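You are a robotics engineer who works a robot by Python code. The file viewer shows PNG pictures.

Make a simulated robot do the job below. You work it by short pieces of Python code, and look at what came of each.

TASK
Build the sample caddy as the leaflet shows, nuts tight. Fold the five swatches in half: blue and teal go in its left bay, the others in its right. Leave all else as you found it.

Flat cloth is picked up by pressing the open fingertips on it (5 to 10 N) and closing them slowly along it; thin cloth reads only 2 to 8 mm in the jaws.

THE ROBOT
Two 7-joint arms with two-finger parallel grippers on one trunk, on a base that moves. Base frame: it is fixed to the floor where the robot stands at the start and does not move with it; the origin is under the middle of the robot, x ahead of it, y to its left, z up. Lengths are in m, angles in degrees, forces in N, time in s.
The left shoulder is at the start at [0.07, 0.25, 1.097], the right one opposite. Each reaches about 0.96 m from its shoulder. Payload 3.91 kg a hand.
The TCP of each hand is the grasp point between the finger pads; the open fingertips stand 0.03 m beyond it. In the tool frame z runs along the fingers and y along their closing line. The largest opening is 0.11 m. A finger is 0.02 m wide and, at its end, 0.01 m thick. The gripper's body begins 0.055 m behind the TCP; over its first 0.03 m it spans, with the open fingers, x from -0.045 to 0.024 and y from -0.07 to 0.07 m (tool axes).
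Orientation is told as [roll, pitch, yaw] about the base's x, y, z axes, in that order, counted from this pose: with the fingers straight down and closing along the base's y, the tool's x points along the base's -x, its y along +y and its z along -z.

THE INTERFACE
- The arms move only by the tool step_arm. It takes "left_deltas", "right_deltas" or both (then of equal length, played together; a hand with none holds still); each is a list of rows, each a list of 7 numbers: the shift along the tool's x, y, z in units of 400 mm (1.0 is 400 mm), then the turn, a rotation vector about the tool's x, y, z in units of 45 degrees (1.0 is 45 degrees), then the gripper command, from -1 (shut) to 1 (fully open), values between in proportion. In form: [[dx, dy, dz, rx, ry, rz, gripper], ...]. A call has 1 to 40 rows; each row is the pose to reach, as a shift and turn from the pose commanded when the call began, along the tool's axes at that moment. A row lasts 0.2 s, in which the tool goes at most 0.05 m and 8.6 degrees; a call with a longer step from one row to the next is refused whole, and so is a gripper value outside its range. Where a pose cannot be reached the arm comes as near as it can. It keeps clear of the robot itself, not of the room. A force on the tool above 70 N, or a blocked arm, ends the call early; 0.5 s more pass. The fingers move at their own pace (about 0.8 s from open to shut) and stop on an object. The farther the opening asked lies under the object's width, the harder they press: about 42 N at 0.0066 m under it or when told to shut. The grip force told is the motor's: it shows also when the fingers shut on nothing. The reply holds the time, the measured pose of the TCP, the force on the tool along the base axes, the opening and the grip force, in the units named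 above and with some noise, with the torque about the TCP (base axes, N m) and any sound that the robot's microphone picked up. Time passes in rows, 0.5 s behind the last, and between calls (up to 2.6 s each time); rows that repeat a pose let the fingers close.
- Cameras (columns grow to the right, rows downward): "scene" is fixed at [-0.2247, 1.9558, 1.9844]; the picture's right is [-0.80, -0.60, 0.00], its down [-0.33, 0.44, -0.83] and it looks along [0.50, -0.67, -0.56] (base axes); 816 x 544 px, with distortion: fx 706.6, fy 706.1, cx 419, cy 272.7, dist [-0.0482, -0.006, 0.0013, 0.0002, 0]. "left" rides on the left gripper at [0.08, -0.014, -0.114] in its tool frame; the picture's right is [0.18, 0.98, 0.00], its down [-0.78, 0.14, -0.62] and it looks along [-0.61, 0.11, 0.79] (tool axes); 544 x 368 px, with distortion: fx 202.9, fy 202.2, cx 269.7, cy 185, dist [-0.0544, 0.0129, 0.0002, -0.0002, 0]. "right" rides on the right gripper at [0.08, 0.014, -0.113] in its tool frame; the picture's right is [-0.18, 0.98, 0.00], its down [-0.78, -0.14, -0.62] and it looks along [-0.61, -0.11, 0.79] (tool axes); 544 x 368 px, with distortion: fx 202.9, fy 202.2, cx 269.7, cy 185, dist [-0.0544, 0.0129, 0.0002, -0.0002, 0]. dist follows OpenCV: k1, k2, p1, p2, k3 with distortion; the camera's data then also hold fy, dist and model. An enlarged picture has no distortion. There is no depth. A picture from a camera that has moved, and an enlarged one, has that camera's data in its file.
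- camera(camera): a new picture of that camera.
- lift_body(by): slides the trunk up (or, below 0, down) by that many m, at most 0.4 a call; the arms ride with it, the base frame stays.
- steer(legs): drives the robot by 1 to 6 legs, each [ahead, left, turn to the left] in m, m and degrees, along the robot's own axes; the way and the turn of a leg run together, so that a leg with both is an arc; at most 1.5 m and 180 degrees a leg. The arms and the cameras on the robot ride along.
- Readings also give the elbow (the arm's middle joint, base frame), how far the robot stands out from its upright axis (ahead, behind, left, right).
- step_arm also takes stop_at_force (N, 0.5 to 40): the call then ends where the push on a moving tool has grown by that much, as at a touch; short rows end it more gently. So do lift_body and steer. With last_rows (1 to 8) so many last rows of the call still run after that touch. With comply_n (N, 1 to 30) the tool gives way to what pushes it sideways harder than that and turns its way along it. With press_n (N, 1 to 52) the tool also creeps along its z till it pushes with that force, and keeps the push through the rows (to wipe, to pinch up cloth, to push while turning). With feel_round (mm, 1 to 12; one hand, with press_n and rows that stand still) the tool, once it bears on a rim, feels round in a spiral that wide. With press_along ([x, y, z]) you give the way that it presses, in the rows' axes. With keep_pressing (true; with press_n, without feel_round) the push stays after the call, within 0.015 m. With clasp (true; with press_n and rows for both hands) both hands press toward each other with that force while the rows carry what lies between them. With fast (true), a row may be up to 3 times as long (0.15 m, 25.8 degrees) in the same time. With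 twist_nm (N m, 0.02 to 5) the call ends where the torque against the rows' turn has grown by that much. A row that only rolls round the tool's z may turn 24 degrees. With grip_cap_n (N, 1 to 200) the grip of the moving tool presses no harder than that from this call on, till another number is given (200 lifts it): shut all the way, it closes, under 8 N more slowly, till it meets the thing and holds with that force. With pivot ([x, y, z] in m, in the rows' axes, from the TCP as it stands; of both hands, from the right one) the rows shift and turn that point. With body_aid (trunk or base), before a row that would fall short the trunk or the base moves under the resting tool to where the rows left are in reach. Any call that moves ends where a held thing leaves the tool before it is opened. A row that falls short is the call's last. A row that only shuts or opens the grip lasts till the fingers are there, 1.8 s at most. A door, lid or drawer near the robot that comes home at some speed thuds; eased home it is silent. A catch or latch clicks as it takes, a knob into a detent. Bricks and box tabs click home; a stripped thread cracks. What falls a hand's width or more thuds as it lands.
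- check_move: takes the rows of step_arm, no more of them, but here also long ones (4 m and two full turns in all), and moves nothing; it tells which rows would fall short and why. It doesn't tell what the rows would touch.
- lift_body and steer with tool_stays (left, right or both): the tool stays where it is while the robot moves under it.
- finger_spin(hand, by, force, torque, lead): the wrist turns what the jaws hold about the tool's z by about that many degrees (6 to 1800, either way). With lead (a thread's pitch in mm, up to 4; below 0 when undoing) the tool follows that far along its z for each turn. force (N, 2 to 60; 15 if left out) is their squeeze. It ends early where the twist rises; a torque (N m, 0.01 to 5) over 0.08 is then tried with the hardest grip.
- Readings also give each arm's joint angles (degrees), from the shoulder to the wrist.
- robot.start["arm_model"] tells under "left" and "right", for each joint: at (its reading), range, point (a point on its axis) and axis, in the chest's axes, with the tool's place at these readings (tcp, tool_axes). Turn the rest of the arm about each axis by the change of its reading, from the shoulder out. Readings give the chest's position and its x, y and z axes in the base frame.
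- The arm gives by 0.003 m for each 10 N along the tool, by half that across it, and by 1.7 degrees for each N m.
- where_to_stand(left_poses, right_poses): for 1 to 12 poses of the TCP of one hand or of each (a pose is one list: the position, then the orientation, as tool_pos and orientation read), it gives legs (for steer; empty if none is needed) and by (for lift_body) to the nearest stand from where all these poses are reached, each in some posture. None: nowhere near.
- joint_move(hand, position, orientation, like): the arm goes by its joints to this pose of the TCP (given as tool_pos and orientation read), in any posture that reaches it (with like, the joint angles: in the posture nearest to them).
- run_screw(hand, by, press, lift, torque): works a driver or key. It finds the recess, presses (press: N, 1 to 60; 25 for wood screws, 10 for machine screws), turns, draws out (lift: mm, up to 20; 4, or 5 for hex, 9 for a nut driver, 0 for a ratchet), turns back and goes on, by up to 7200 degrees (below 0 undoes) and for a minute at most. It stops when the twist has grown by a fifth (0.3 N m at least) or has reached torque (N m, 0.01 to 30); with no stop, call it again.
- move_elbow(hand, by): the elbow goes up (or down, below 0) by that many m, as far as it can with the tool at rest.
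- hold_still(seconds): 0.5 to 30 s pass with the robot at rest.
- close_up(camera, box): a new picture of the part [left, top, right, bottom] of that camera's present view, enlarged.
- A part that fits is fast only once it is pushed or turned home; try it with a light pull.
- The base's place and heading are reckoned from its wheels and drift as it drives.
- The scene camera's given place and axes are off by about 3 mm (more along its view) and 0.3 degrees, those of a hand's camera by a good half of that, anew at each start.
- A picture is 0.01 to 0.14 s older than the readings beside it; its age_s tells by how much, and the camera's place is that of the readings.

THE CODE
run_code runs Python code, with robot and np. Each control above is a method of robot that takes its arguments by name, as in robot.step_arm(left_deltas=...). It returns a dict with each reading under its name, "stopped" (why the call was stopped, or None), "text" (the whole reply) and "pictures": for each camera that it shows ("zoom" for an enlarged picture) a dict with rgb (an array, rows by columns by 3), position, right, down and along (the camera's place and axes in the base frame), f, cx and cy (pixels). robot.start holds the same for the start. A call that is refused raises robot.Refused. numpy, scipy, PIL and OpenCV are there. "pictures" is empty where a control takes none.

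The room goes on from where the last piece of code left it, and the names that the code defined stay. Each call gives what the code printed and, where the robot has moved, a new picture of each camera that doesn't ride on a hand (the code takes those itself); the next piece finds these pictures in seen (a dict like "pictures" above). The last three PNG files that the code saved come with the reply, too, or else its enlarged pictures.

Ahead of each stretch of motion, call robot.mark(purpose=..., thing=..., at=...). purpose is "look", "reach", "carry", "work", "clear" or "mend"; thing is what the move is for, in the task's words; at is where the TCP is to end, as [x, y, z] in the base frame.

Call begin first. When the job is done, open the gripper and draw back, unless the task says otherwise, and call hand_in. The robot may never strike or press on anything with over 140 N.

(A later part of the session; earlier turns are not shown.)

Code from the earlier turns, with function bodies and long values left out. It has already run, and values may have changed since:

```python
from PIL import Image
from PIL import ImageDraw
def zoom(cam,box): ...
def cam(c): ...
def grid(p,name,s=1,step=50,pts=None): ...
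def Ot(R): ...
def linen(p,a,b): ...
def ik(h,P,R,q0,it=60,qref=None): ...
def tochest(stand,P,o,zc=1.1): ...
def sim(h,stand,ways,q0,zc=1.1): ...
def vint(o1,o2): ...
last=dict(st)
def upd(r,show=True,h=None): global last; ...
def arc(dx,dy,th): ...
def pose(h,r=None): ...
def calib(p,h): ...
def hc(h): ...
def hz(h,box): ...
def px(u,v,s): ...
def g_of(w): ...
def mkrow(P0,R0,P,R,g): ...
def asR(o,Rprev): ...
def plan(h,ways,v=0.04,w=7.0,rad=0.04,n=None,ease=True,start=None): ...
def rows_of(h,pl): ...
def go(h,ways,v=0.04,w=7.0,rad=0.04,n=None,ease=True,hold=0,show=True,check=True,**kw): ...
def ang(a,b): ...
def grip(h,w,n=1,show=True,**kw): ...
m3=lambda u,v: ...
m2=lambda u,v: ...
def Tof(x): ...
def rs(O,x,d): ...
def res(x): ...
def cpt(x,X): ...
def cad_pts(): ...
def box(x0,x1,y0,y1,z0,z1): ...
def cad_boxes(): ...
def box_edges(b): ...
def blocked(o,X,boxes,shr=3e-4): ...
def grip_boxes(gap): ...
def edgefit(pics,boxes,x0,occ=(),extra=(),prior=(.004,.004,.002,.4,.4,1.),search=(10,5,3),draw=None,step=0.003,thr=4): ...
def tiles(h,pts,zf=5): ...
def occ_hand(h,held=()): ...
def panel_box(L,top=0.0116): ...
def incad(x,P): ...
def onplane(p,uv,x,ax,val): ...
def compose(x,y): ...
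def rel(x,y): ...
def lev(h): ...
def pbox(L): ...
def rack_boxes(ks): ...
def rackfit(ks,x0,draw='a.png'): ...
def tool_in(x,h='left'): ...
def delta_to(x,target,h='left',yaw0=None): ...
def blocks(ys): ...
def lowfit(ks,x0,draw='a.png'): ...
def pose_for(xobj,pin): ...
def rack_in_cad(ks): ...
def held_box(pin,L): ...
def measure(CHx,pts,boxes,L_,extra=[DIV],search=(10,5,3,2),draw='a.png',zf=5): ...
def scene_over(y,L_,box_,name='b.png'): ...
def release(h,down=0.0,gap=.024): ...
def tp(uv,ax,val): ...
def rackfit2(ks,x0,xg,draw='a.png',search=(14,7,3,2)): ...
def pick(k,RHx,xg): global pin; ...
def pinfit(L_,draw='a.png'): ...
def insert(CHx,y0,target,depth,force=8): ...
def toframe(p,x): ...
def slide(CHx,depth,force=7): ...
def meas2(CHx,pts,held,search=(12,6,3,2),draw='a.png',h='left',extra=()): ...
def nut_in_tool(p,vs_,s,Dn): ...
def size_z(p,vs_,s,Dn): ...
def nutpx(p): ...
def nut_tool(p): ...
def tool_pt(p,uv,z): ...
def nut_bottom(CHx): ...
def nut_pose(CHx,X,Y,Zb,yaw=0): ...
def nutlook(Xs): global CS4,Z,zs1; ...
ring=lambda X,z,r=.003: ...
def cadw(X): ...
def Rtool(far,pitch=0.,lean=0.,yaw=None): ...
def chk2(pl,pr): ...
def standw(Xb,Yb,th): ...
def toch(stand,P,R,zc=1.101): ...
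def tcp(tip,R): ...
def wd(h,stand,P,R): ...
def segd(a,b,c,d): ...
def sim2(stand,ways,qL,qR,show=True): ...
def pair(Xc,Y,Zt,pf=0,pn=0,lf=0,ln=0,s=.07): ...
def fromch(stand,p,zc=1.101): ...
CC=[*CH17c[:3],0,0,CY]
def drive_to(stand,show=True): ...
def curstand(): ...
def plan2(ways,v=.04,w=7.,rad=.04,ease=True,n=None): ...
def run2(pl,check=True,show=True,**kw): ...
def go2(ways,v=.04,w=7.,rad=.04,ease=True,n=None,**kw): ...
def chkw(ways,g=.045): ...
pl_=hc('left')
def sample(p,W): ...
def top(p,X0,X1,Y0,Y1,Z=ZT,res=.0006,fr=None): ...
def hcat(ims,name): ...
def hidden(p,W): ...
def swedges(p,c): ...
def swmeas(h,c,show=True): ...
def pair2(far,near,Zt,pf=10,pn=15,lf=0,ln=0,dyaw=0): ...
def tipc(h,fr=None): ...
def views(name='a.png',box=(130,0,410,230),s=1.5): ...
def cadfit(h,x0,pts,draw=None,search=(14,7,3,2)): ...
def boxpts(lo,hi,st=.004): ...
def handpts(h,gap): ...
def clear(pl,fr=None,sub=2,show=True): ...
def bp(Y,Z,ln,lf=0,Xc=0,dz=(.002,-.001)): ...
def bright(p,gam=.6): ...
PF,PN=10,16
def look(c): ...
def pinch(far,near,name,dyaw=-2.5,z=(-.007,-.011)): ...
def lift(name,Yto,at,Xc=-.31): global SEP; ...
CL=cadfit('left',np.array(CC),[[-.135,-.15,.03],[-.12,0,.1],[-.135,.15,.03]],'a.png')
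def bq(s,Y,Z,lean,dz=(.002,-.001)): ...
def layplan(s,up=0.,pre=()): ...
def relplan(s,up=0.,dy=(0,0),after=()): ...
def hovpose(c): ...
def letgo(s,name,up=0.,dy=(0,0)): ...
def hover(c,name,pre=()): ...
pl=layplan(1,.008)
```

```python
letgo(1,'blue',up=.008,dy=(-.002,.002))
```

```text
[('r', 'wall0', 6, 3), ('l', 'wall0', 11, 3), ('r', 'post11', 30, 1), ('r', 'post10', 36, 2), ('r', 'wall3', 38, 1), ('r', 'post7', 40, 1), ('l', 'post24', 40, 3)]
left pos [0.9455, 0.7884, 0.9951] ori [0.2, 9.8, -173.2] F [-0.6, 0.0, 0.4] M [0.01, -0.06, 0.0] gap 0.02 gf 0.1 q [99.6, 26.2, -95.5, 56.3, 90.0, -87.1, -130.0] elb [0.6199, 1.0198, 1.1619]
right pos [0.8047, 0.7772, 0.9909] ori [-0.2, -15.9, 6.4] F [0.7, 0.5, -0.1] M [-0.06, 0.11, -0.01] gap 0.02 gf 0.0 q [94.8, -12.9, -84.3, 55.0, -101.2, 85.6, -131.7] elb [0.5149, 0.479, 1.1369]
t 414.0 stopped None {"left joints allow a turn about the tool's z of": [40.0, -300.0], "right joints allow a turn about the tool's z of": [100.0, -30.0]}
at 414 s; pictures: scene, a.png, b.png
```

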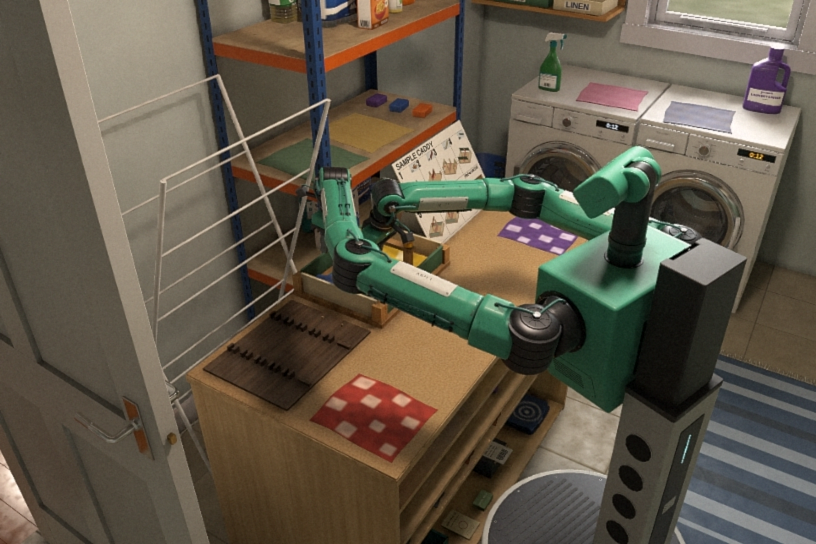

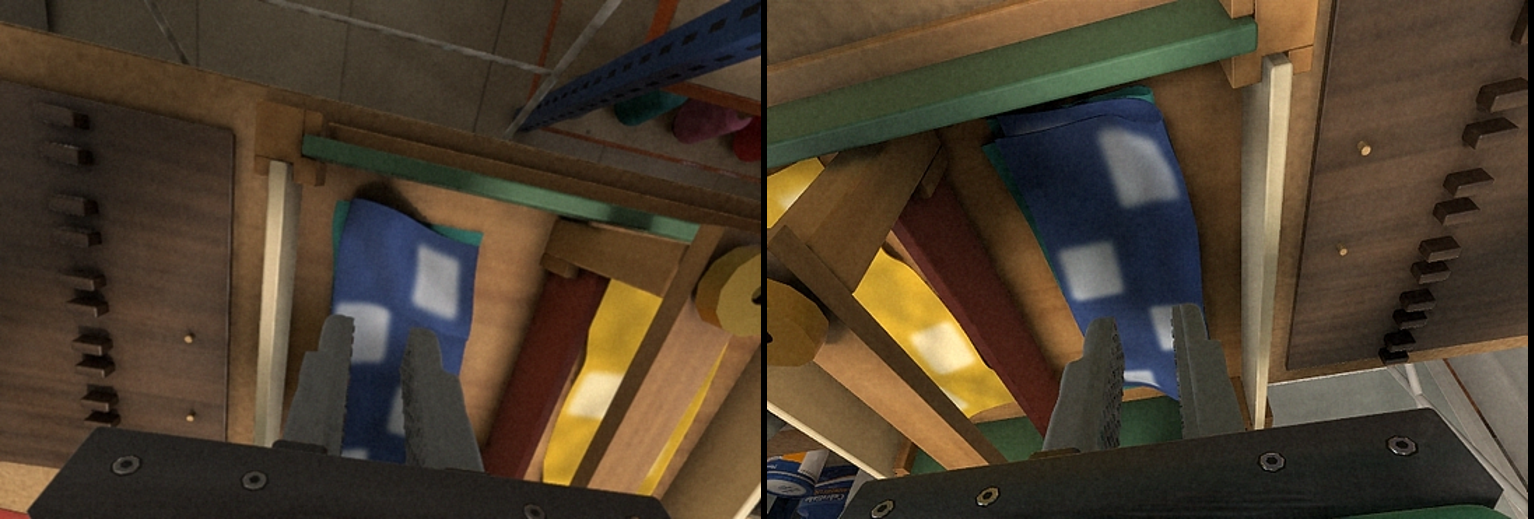

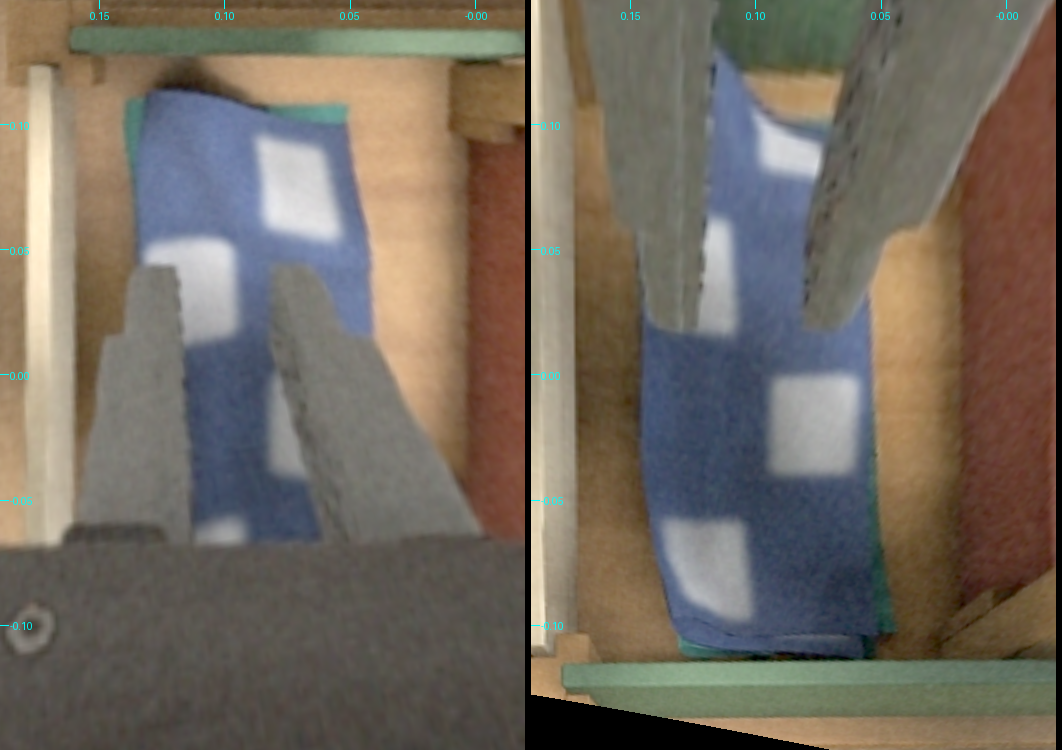

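```python
za=bright(hz('left',[235,70,325,150])); grid(za,'a.png',2.2)
zb=bright(hz('right',[245,130,325,200])); grid(zb,'b.png',2.2)
zc_=bright(hz('right',[195,25,305,100])); grid(zc_,'c.png',2.2)
```

```text
at 414 s; pictures: a.png, b.png, c.png
```

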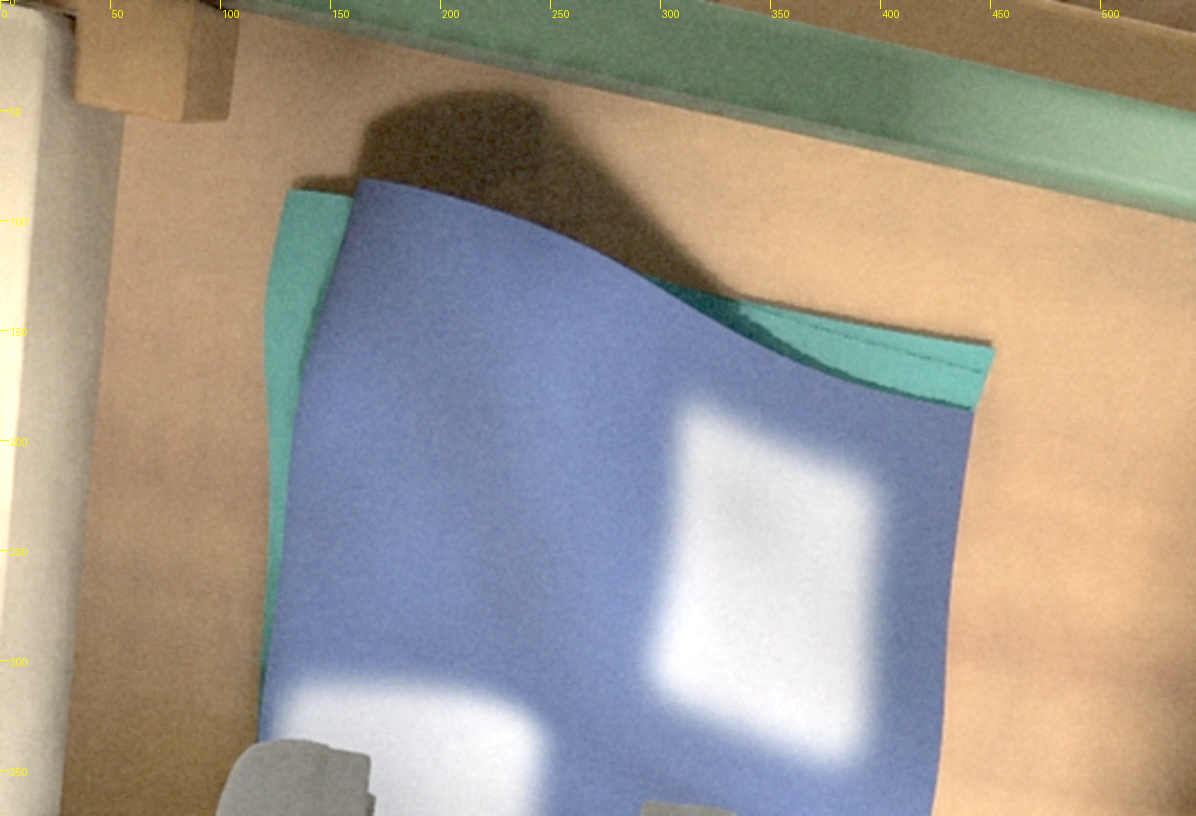

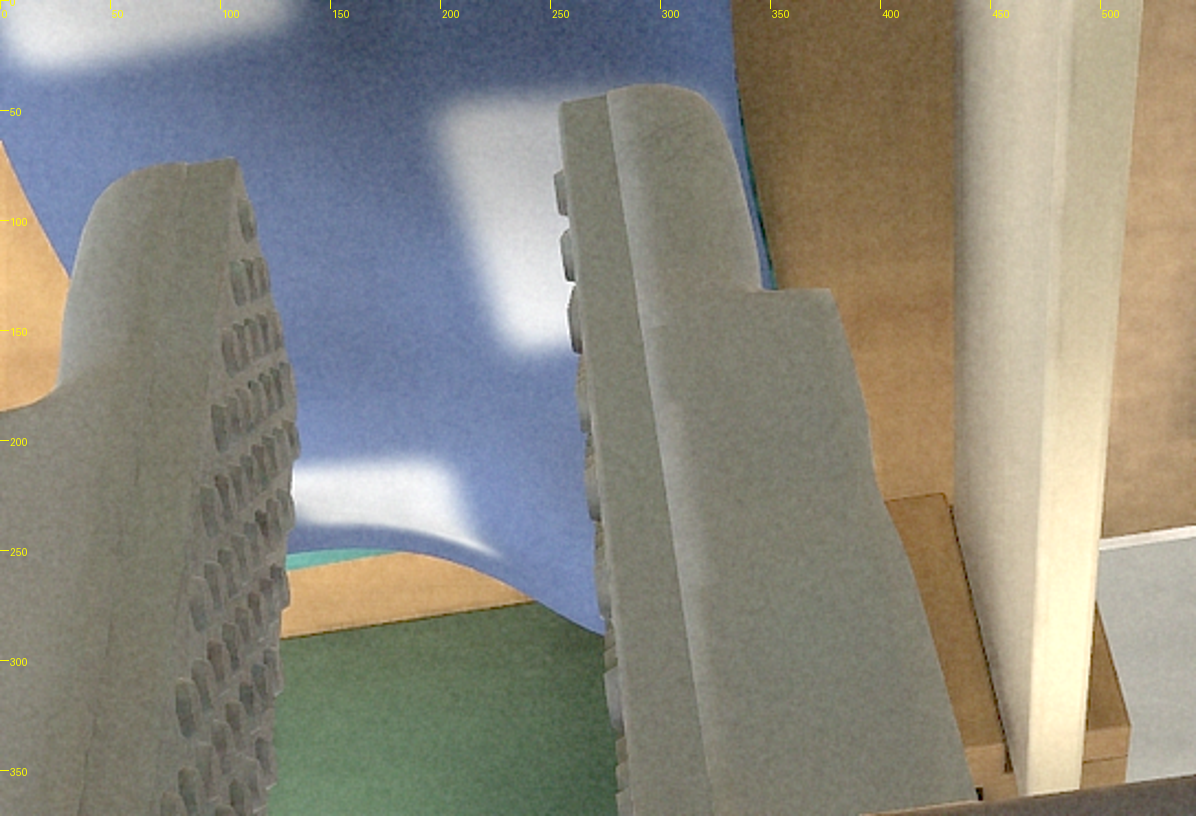

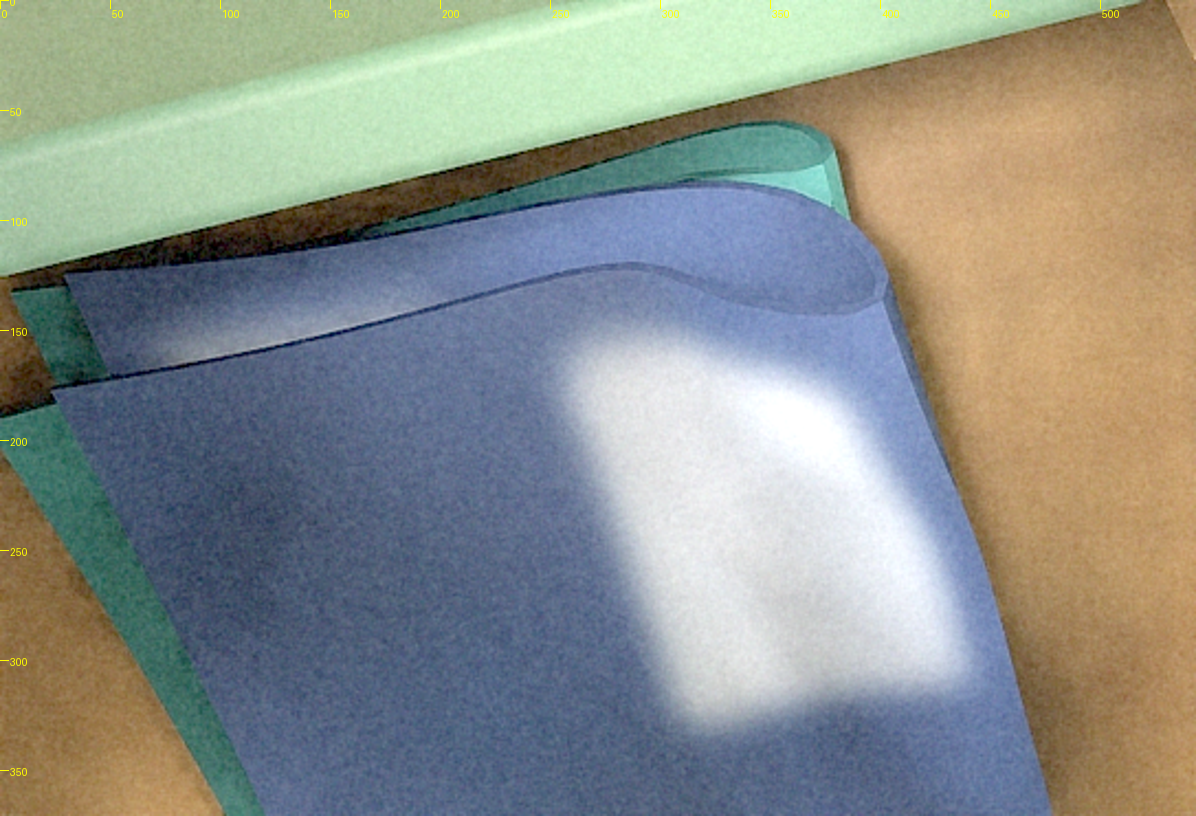

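```python
ims=[top(p,-1.6,.4,-.6,1.4,Z=-.838,res=.0035) for p in (pl_,cam('scene'))]
for im in ims:
    d=ImageDraw.Draw(im)
    for Yb in (.14,.36):
        u,v=(1.4-Yb)/.0035,(.4+.775)/.0035; d.ellipse([u-.3/.0035,v-.3/.0035,u+.3/.0035,v+.3/.0035],outline=(255,0,255))
hcat(ims,'a.png')
grid(bright(hc('left')),'b.png',2.2)
```

```text
at 414 s; pictures: a.png, b.png
```

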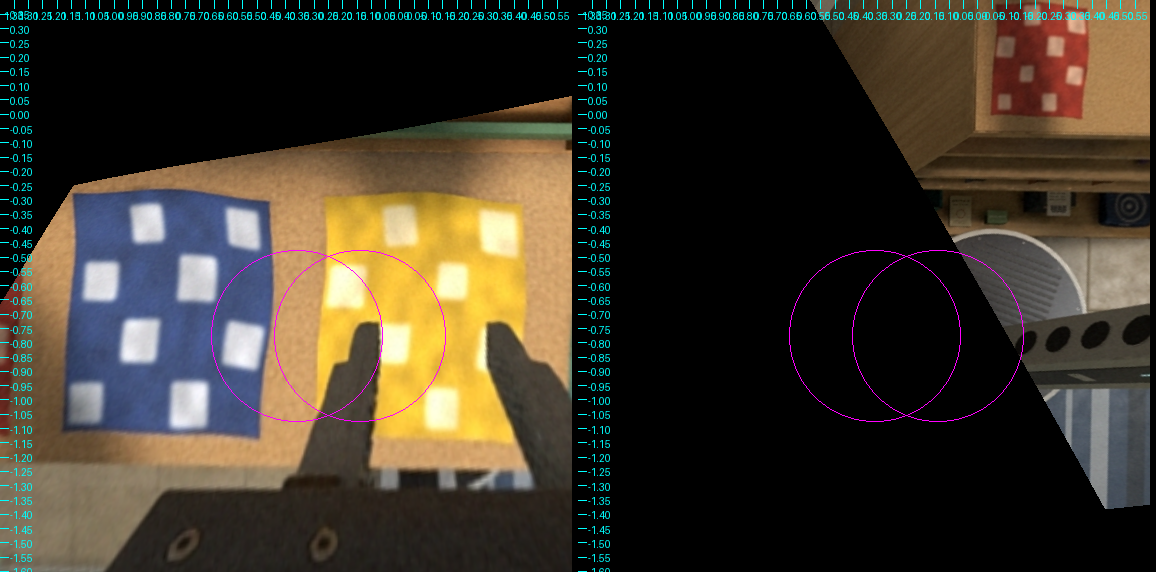

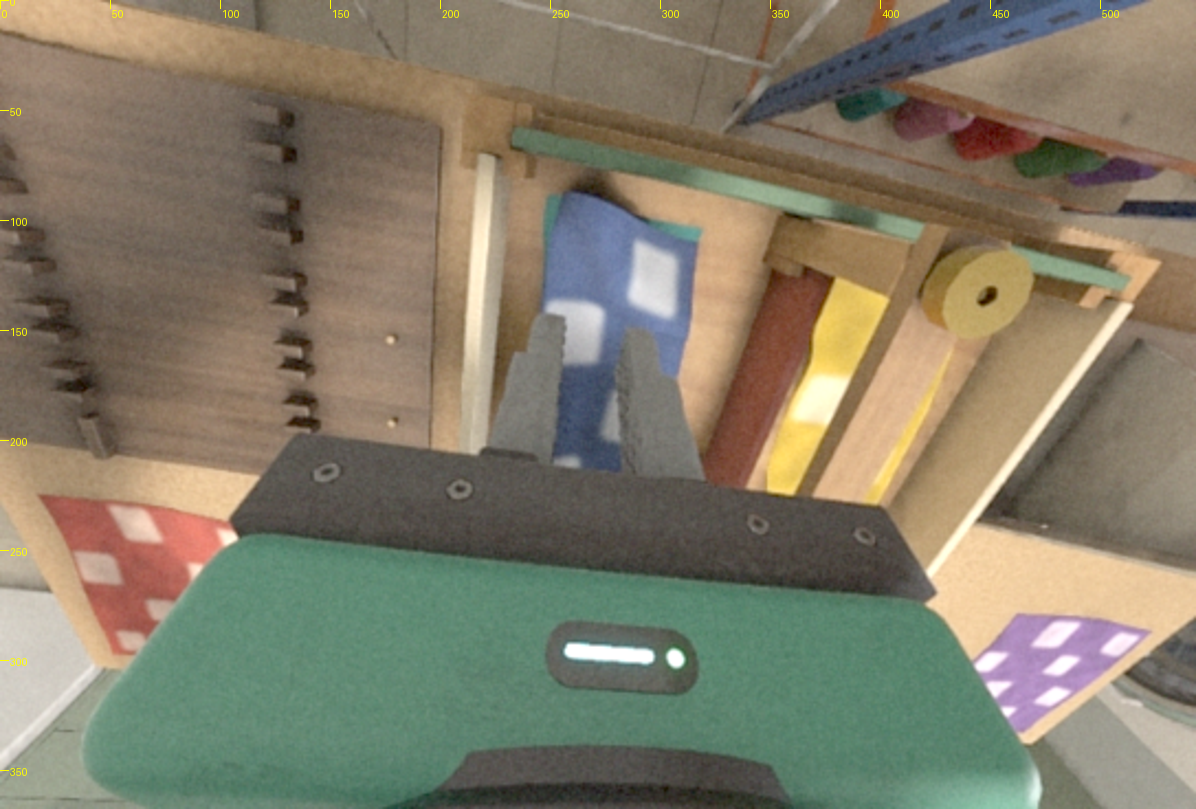

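```python
p0=robot.start['pictures']['left']; print(p0['position'])
im=top(p0,-1.6,.4,-.6,1.4,Z=-.838,res=.0035); d=ImageDraw.Draw(im)
for Yb in (.14,.36):
    u,v=(1.4-Yb)/.0035,(.4+.775)/.0035; d.ellipse([u-.3/.0035,v-.3/.0035,u+.3/.0035,v+.3/.0035],outline=(255,0,255))
hcat([im,Image.fromarray(p0['rgb'].astype(np.uint8)).resize((816,552))],'a.png')
```

```text
[0.1776 0.4881 1.0995]
at 414 s; pictures: a.png
```

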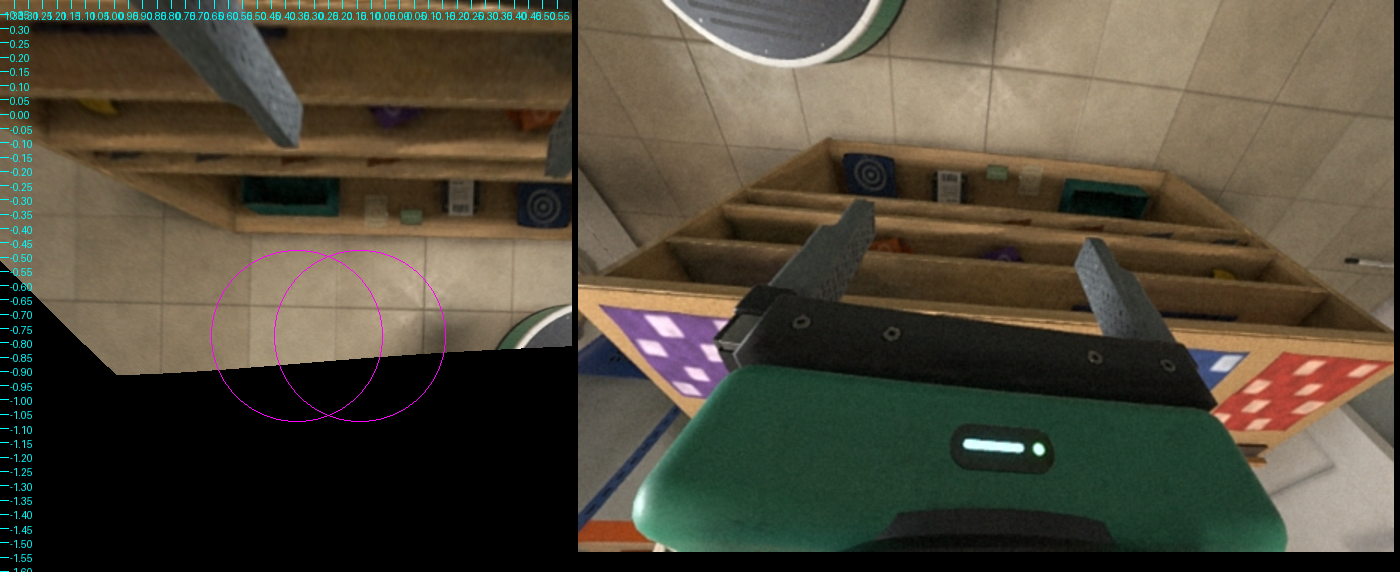

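```python
cr=[-.309,.456]
def hovpose(c): return pair2((c[0]+.086,c[1]-.007),(c[0]-.076,c[1]+.007),.025,PF,PN,dyaw=-2.5)
robot.mark(purpose='reach',thing='red swatch',at=hovpose(cr)[0][0].tolist())
drive_to(standw(-.775,.365,-20))
E=hover(cr,'red',[(pair2((-.15,.42),(-.305,.43),.10,PF,PN),.045)])
```

```text
left pos [0.9246, 1.0075, 0.9944] ori [-0.2, 9.9, -173.2] F [-0.3, 0.2, 0.2] M [-0.02, -0.02, 0.02] gap 0.02 gf 0.0 q [99.3, 26.0, -95.6, 55.3, 90.0, -87.0, -130.8] elb [0.6001, 1.2379, 1.1599]
right pos [0.7838, 0.9964, 0.9908] ori [0.1, -16.0, 6.3] F [0.3, 0.0, 0.2] M [0.0, 0.05, 0.02] gap 0.02 gf 0.0 q [94.6, -13.6, -84.3, 53.5, -101.1, 85.3, -132.4] elb [0.494, 0.7038, 1.1361]
t 416.3 stopped None {}
base [0.0834, 0.9381, -13.3] aim [  0.082    0.9452 -13.5   ]
[('l', 'wall0', 154, 0), ('r', 'wall0', 157, 0), ('r', 'post10', 157, 0), ('l', 'post23', 158, 0), ('r', 'post7', 159, 0), ('l', 'post20', 161, 0), ('r', 'post11', 173, 0)]
left pos [0.616, 1.0922, 0.8937] ori [0.1, 9.9, -176.1] F [-0.5, 0.2, 0.1] M [-0.02, -0.05, 0.01] gap 0.045 gf 0.1 q [95.6, 60.4, -100.0, 127.4, 79.0, -83.3, -94.9] elb [0.496, 1.4481, 1.1201]
right pos [0.4499, 1.0861, 0.8923] ori [-0.2, -15.9, 3.9] F [0.4, 0.0, 0.4] M [0.0, 0.06, 0.01] gap 0.045 gf 0.0 q [88.1, -16.7, -93.0, 105.1, -107.9, 92.4, -75.2] elb [0.494, 0.7249, 1.09]
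t 419.5 stopped None {"left joints allow a turn about the tool's z of": [70.0, -270.0], "right joints allow a turn about the tool's z of": [260.0, -100.0]}
left L [ nan  nan  nan  nan  nan  nan  nan  nan 544. 544. 546.]
left R [ nan  nan  nan  nan  nan  nan  nan  nan  nan 357. 359.]
left far [-198. -196. -193. -190. -188. -188. -188. -189. -192. -192. -193.]
left near [nan nan nan nan nan nan nan nan nan nan nan]
   midY [  nan   nan   nan   nan   nan   nan   nan   nan   nan 450.4 452. ] width 0.187 midX [nan nan nan nan nan nan nan nan nan nan nan]
right L [556. 556. 555. 555.  nan  nan  nan  nan  nan  nan  nan]
right R [375. 375. 373.  nan  nan  nan  nan  nan  nan  nan  nan]
right far [nan nan nan nan nan nan nan nan nan nan nan]
right near [-426. -424. -422. -422. -422. -423. -423. -422. -422. -421. -421.]
   midY [465.4 465.  464.    nan   nan   nan   nan   nan   nan   nan   nan] width 0.182 midX [nan nan nan nan nan nan nan nan nan nan nan]
at 420 s; pictures: scene, a.png
```

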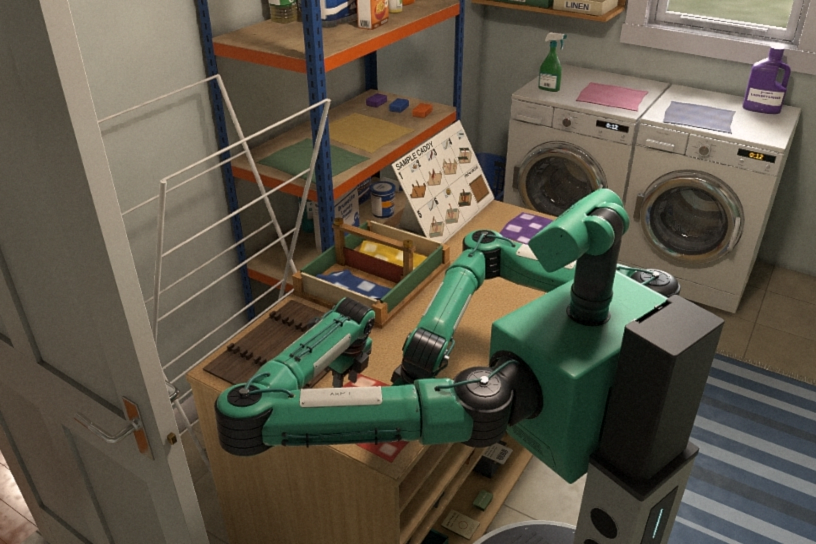

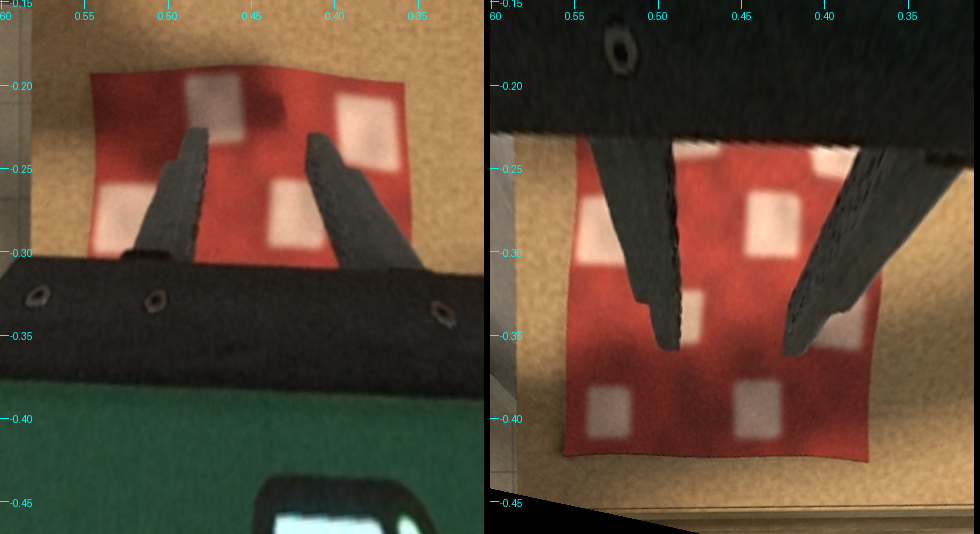

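```python
pinch((-.217,.4555),(-.387,.4685),'red')
```

```text
left pos [0.622, 1.0968, 0.8559] ori [0.3, 10.1, -176.0] F [-1.5, -2.2, 6.3] M [-0.08, 0.05, 0.02] gap 0.0025 gf 6.6 q [92.5, 60.5, -103.2, 125.8, 74.2, -78.9, -95.4] elb [0.4959, 1.449, 1.1092]
right pos [0.4495, 1.0915, 0.8503] ori [0.0, -16.1, 4.3] F [0.3, -0.8, 7.3] M [-0.07, 0.07, 0.0] gap 0.0025 gf 4.4 q [85.4, -17.5, -98.0, 103.6, -111.7, 88.8, -74.9] elb [0.492, 0.7309, 1.07]
t 428.7 stopped None {'left_mean force': [-1.28, -1.6, 6.33], 'right_mean force': [0.19, -0.73, 6.69], "left joints allow a turn about the tool's z of": [80.0, -270.0], "right joints allow a turn about the tool's z of": [260.0, -100.0]}
[-0.2161  0.4541 -0.012 ] [-0.385   0.4684 -0.0169]
at 429 s; pictures: scene, b.png, a.png
```

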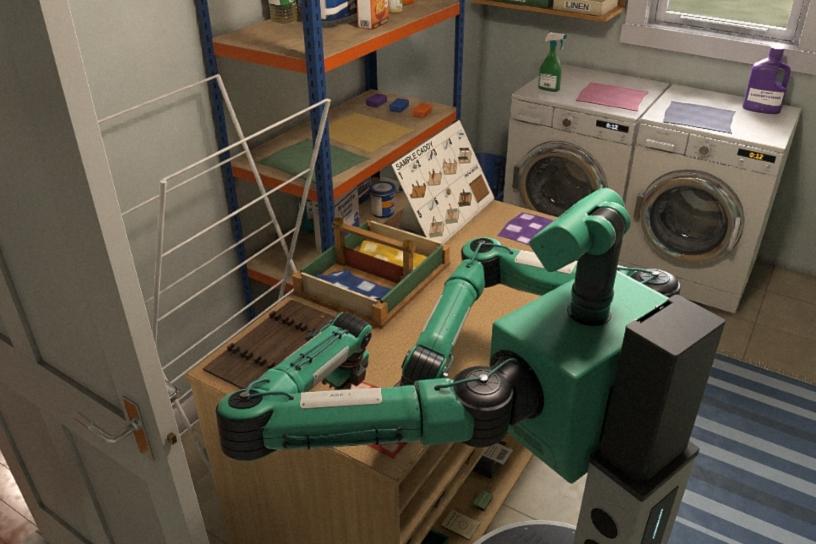

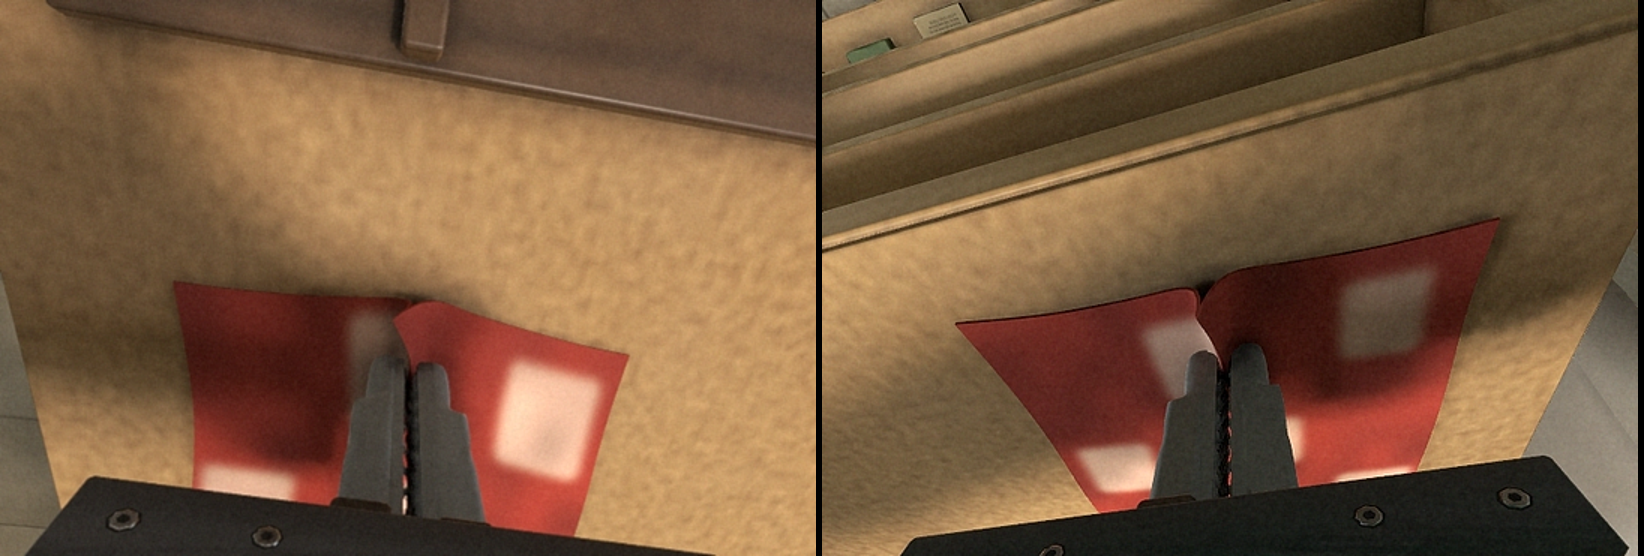

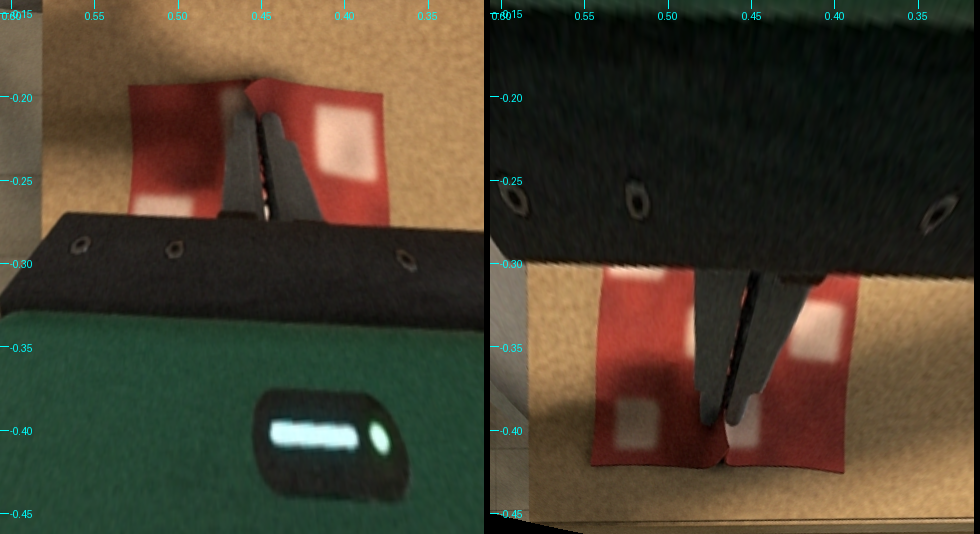

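```python
lift('red',.375,[.087,-.11,.05],Xc=-.315)
assert min(last['left_grip_force'],last['right_grip_force'])>20 and min(last['left_finger_gap'],last['right_finger_gap'])>.0012
drive_to(standw(-.773,-.07,-20))
print(tipc('left'),tipc('right'))
CL=cadfit('left',np.array(CC),[[-.135,-.15,.03],[-.12,0,.1],[-.135,.15,.03]],'a.png')
print(tipc('left',CL))
views('b.png',(60,0,480,250),1.4)
grid(bright(zoom('scene',[285,205,461,322])),'c.png',1.7)
```

```text
[('l', 'post7', 225, 0), ('l', 'post10', 233, 0), ('l', 'wall0', 238, 9), ('l', 'post8', 242, 9), ('l', 'wall3', 244, 9), ('l', 'post9', 245, 9), ('l', 'post11', 249, 0)]
left pos [0.6156, 1.0158, 1.0296] ori [-0.5, 10.0, -173.5] F [-0.5, 0.3, 0.1] M [-0.02, -0.04, 0.0] gap 0.0025 gf 6.5 q [108.1, 47.1, -91.8, 120.5, 96.3, -94.6, -87.2] elb [0.5401, 1.3771, 1.1902]
right pos [0.4484, 0.9971, 1.0247] ori [0.2, -16.1, 6.4] F [0.2, 0.3, 0.3] M [-0.04, 0.03, 0.01] gap 0.0025 gf 4.2 q [100.6, -3.2, -79.5, 116.4, -92.3, 96.8, -80.1] elb [0.4859, 0.6331, 1.1781]
t 431.3 stopped None {"left joints allow a turn about the tool's z of": [80.0, -260.0], "right joints allow a turn about the tool's z of": [250.0, -90.0]}
SEP 0.16453348723131087
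Traceback (most recent call last):
  File "code147", line 2, in <module>
    assert min(last['left_grip_force'],last['right_grip_force'])>20 and min(last['left_finger_gap'],last['right_finger_gap'])>.0012
           ^^^^^^^^^^^^^^^^^^^^^^^^^^^^^^^^^^^^^^^^^^^^^^^^^^^^^^^^^^^^^^^^^^^^^^^^^^^^^^^^^^^^^^^^^^^^^^^^^^^^^^^^^^^^^^^^^^^^^^^^
AssertionError
at 431 s; pictures: scene
```

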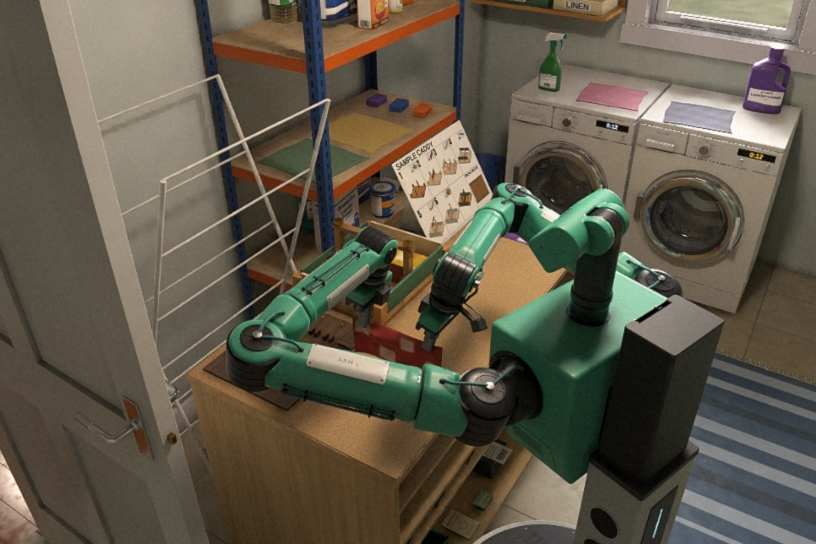

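```python
views('b.png',(120,0,420,240),1.4)
grid(bright(zoom('scene',[330,290,466,381])),'c.png',1.5)
```

```text
at 432 s; pictures: b.png, c.png
```

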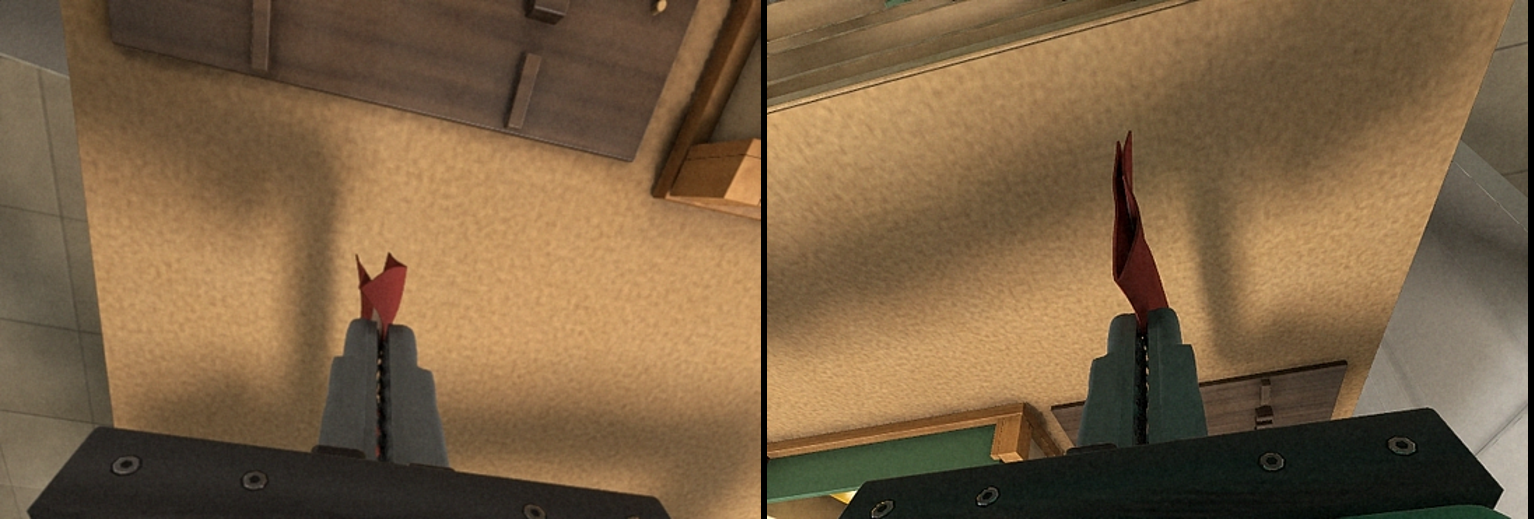

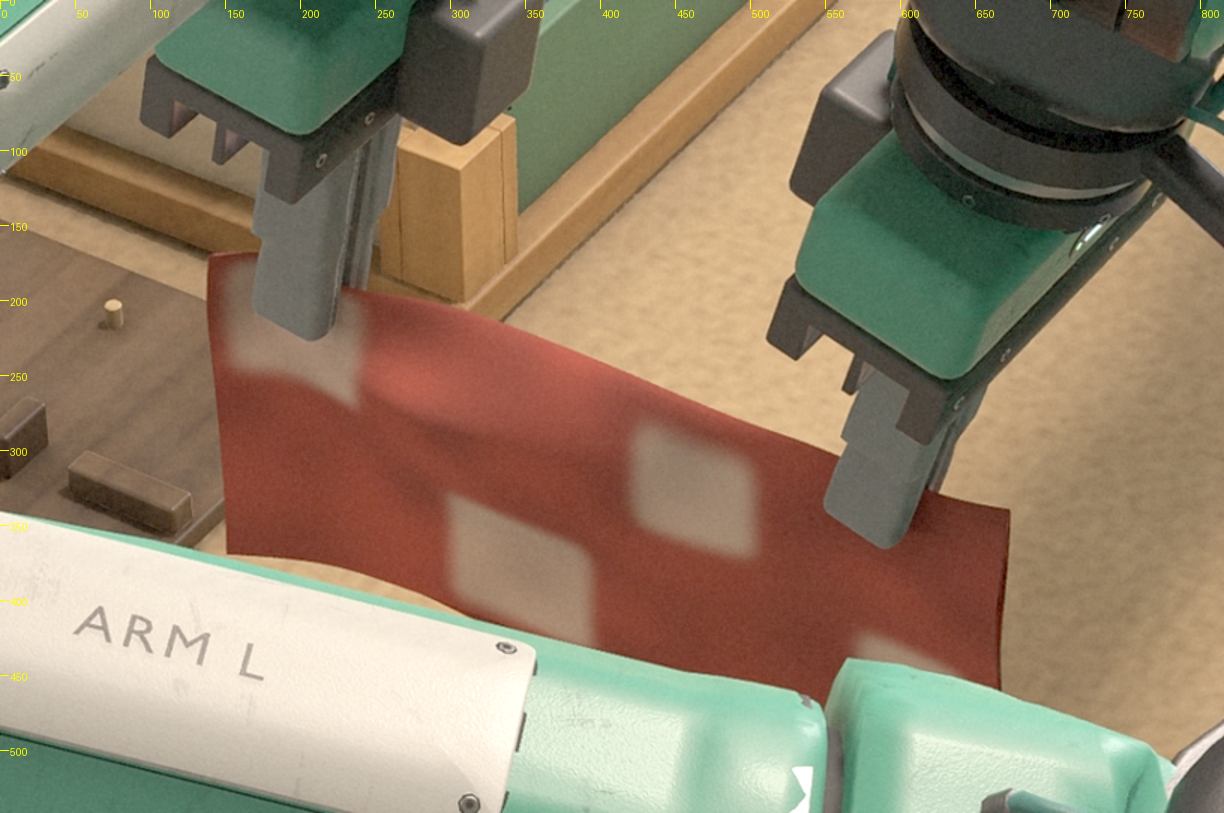

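```python
robot.mark(purpose='carry',thing='red swatch',at=cadw([.087,-.115,.05]).tolist())
drive_to(standw(-.773,-.07,-20))
print(tipc('left'),tipc('right'))
CL=cadfit('left',np.array(CC),[[-.135,-.15,.03],[-.12,0,.1],[-.135,.15,.03]],'a.png')
print(tipc('left',CL))
views('b.png',(60,0,480,250),1.4)
grid(bright(zoom('scene',[285,205,461,322])),'c.png',1.7)
```

```text
left pos [0.6643, 0.5915, 1.03] ori [-0.4, 10.0, -173.3] F [-0.2, 0.3, -0.2] M [0.0, -0.02, -0.01] gap 0.0025 gf 6.2 q [109.0, 46.1, -91.4, 122.1, 96.8, -95.3, -84.7] elb [0.5898, 0.9441, 1.1961]
right pos [0.4978, 0.5706, 1.0259] ori [0.1, -16.1, 6.5] F [0.5, 0.0, 0.3] M [0.02, 0.08, 0.02] gap 0.0025 gf 4.8 q [101.1, -2.5, -78.7, 119.0, -91.9, 97.2, -78.1] elb [0.535, 0.2, 1.182]
t 434.7 stopped None {}
base [0.1353, 0.5111, -13.1] aim [  0.1332   0.5132 -13.5   ]
[-0.2313 -0.0521  0.1621] [-0.396  -0.0542  0.1587]
fit [ 0.8934  0.6757  0.8391  1.5102 -0.2882  7.166 ] n 259 med 0.47
[-0.2318 -0.0505  0.164 ]
at 435 s; pictures: scene, a.png, b.png, c.png
```

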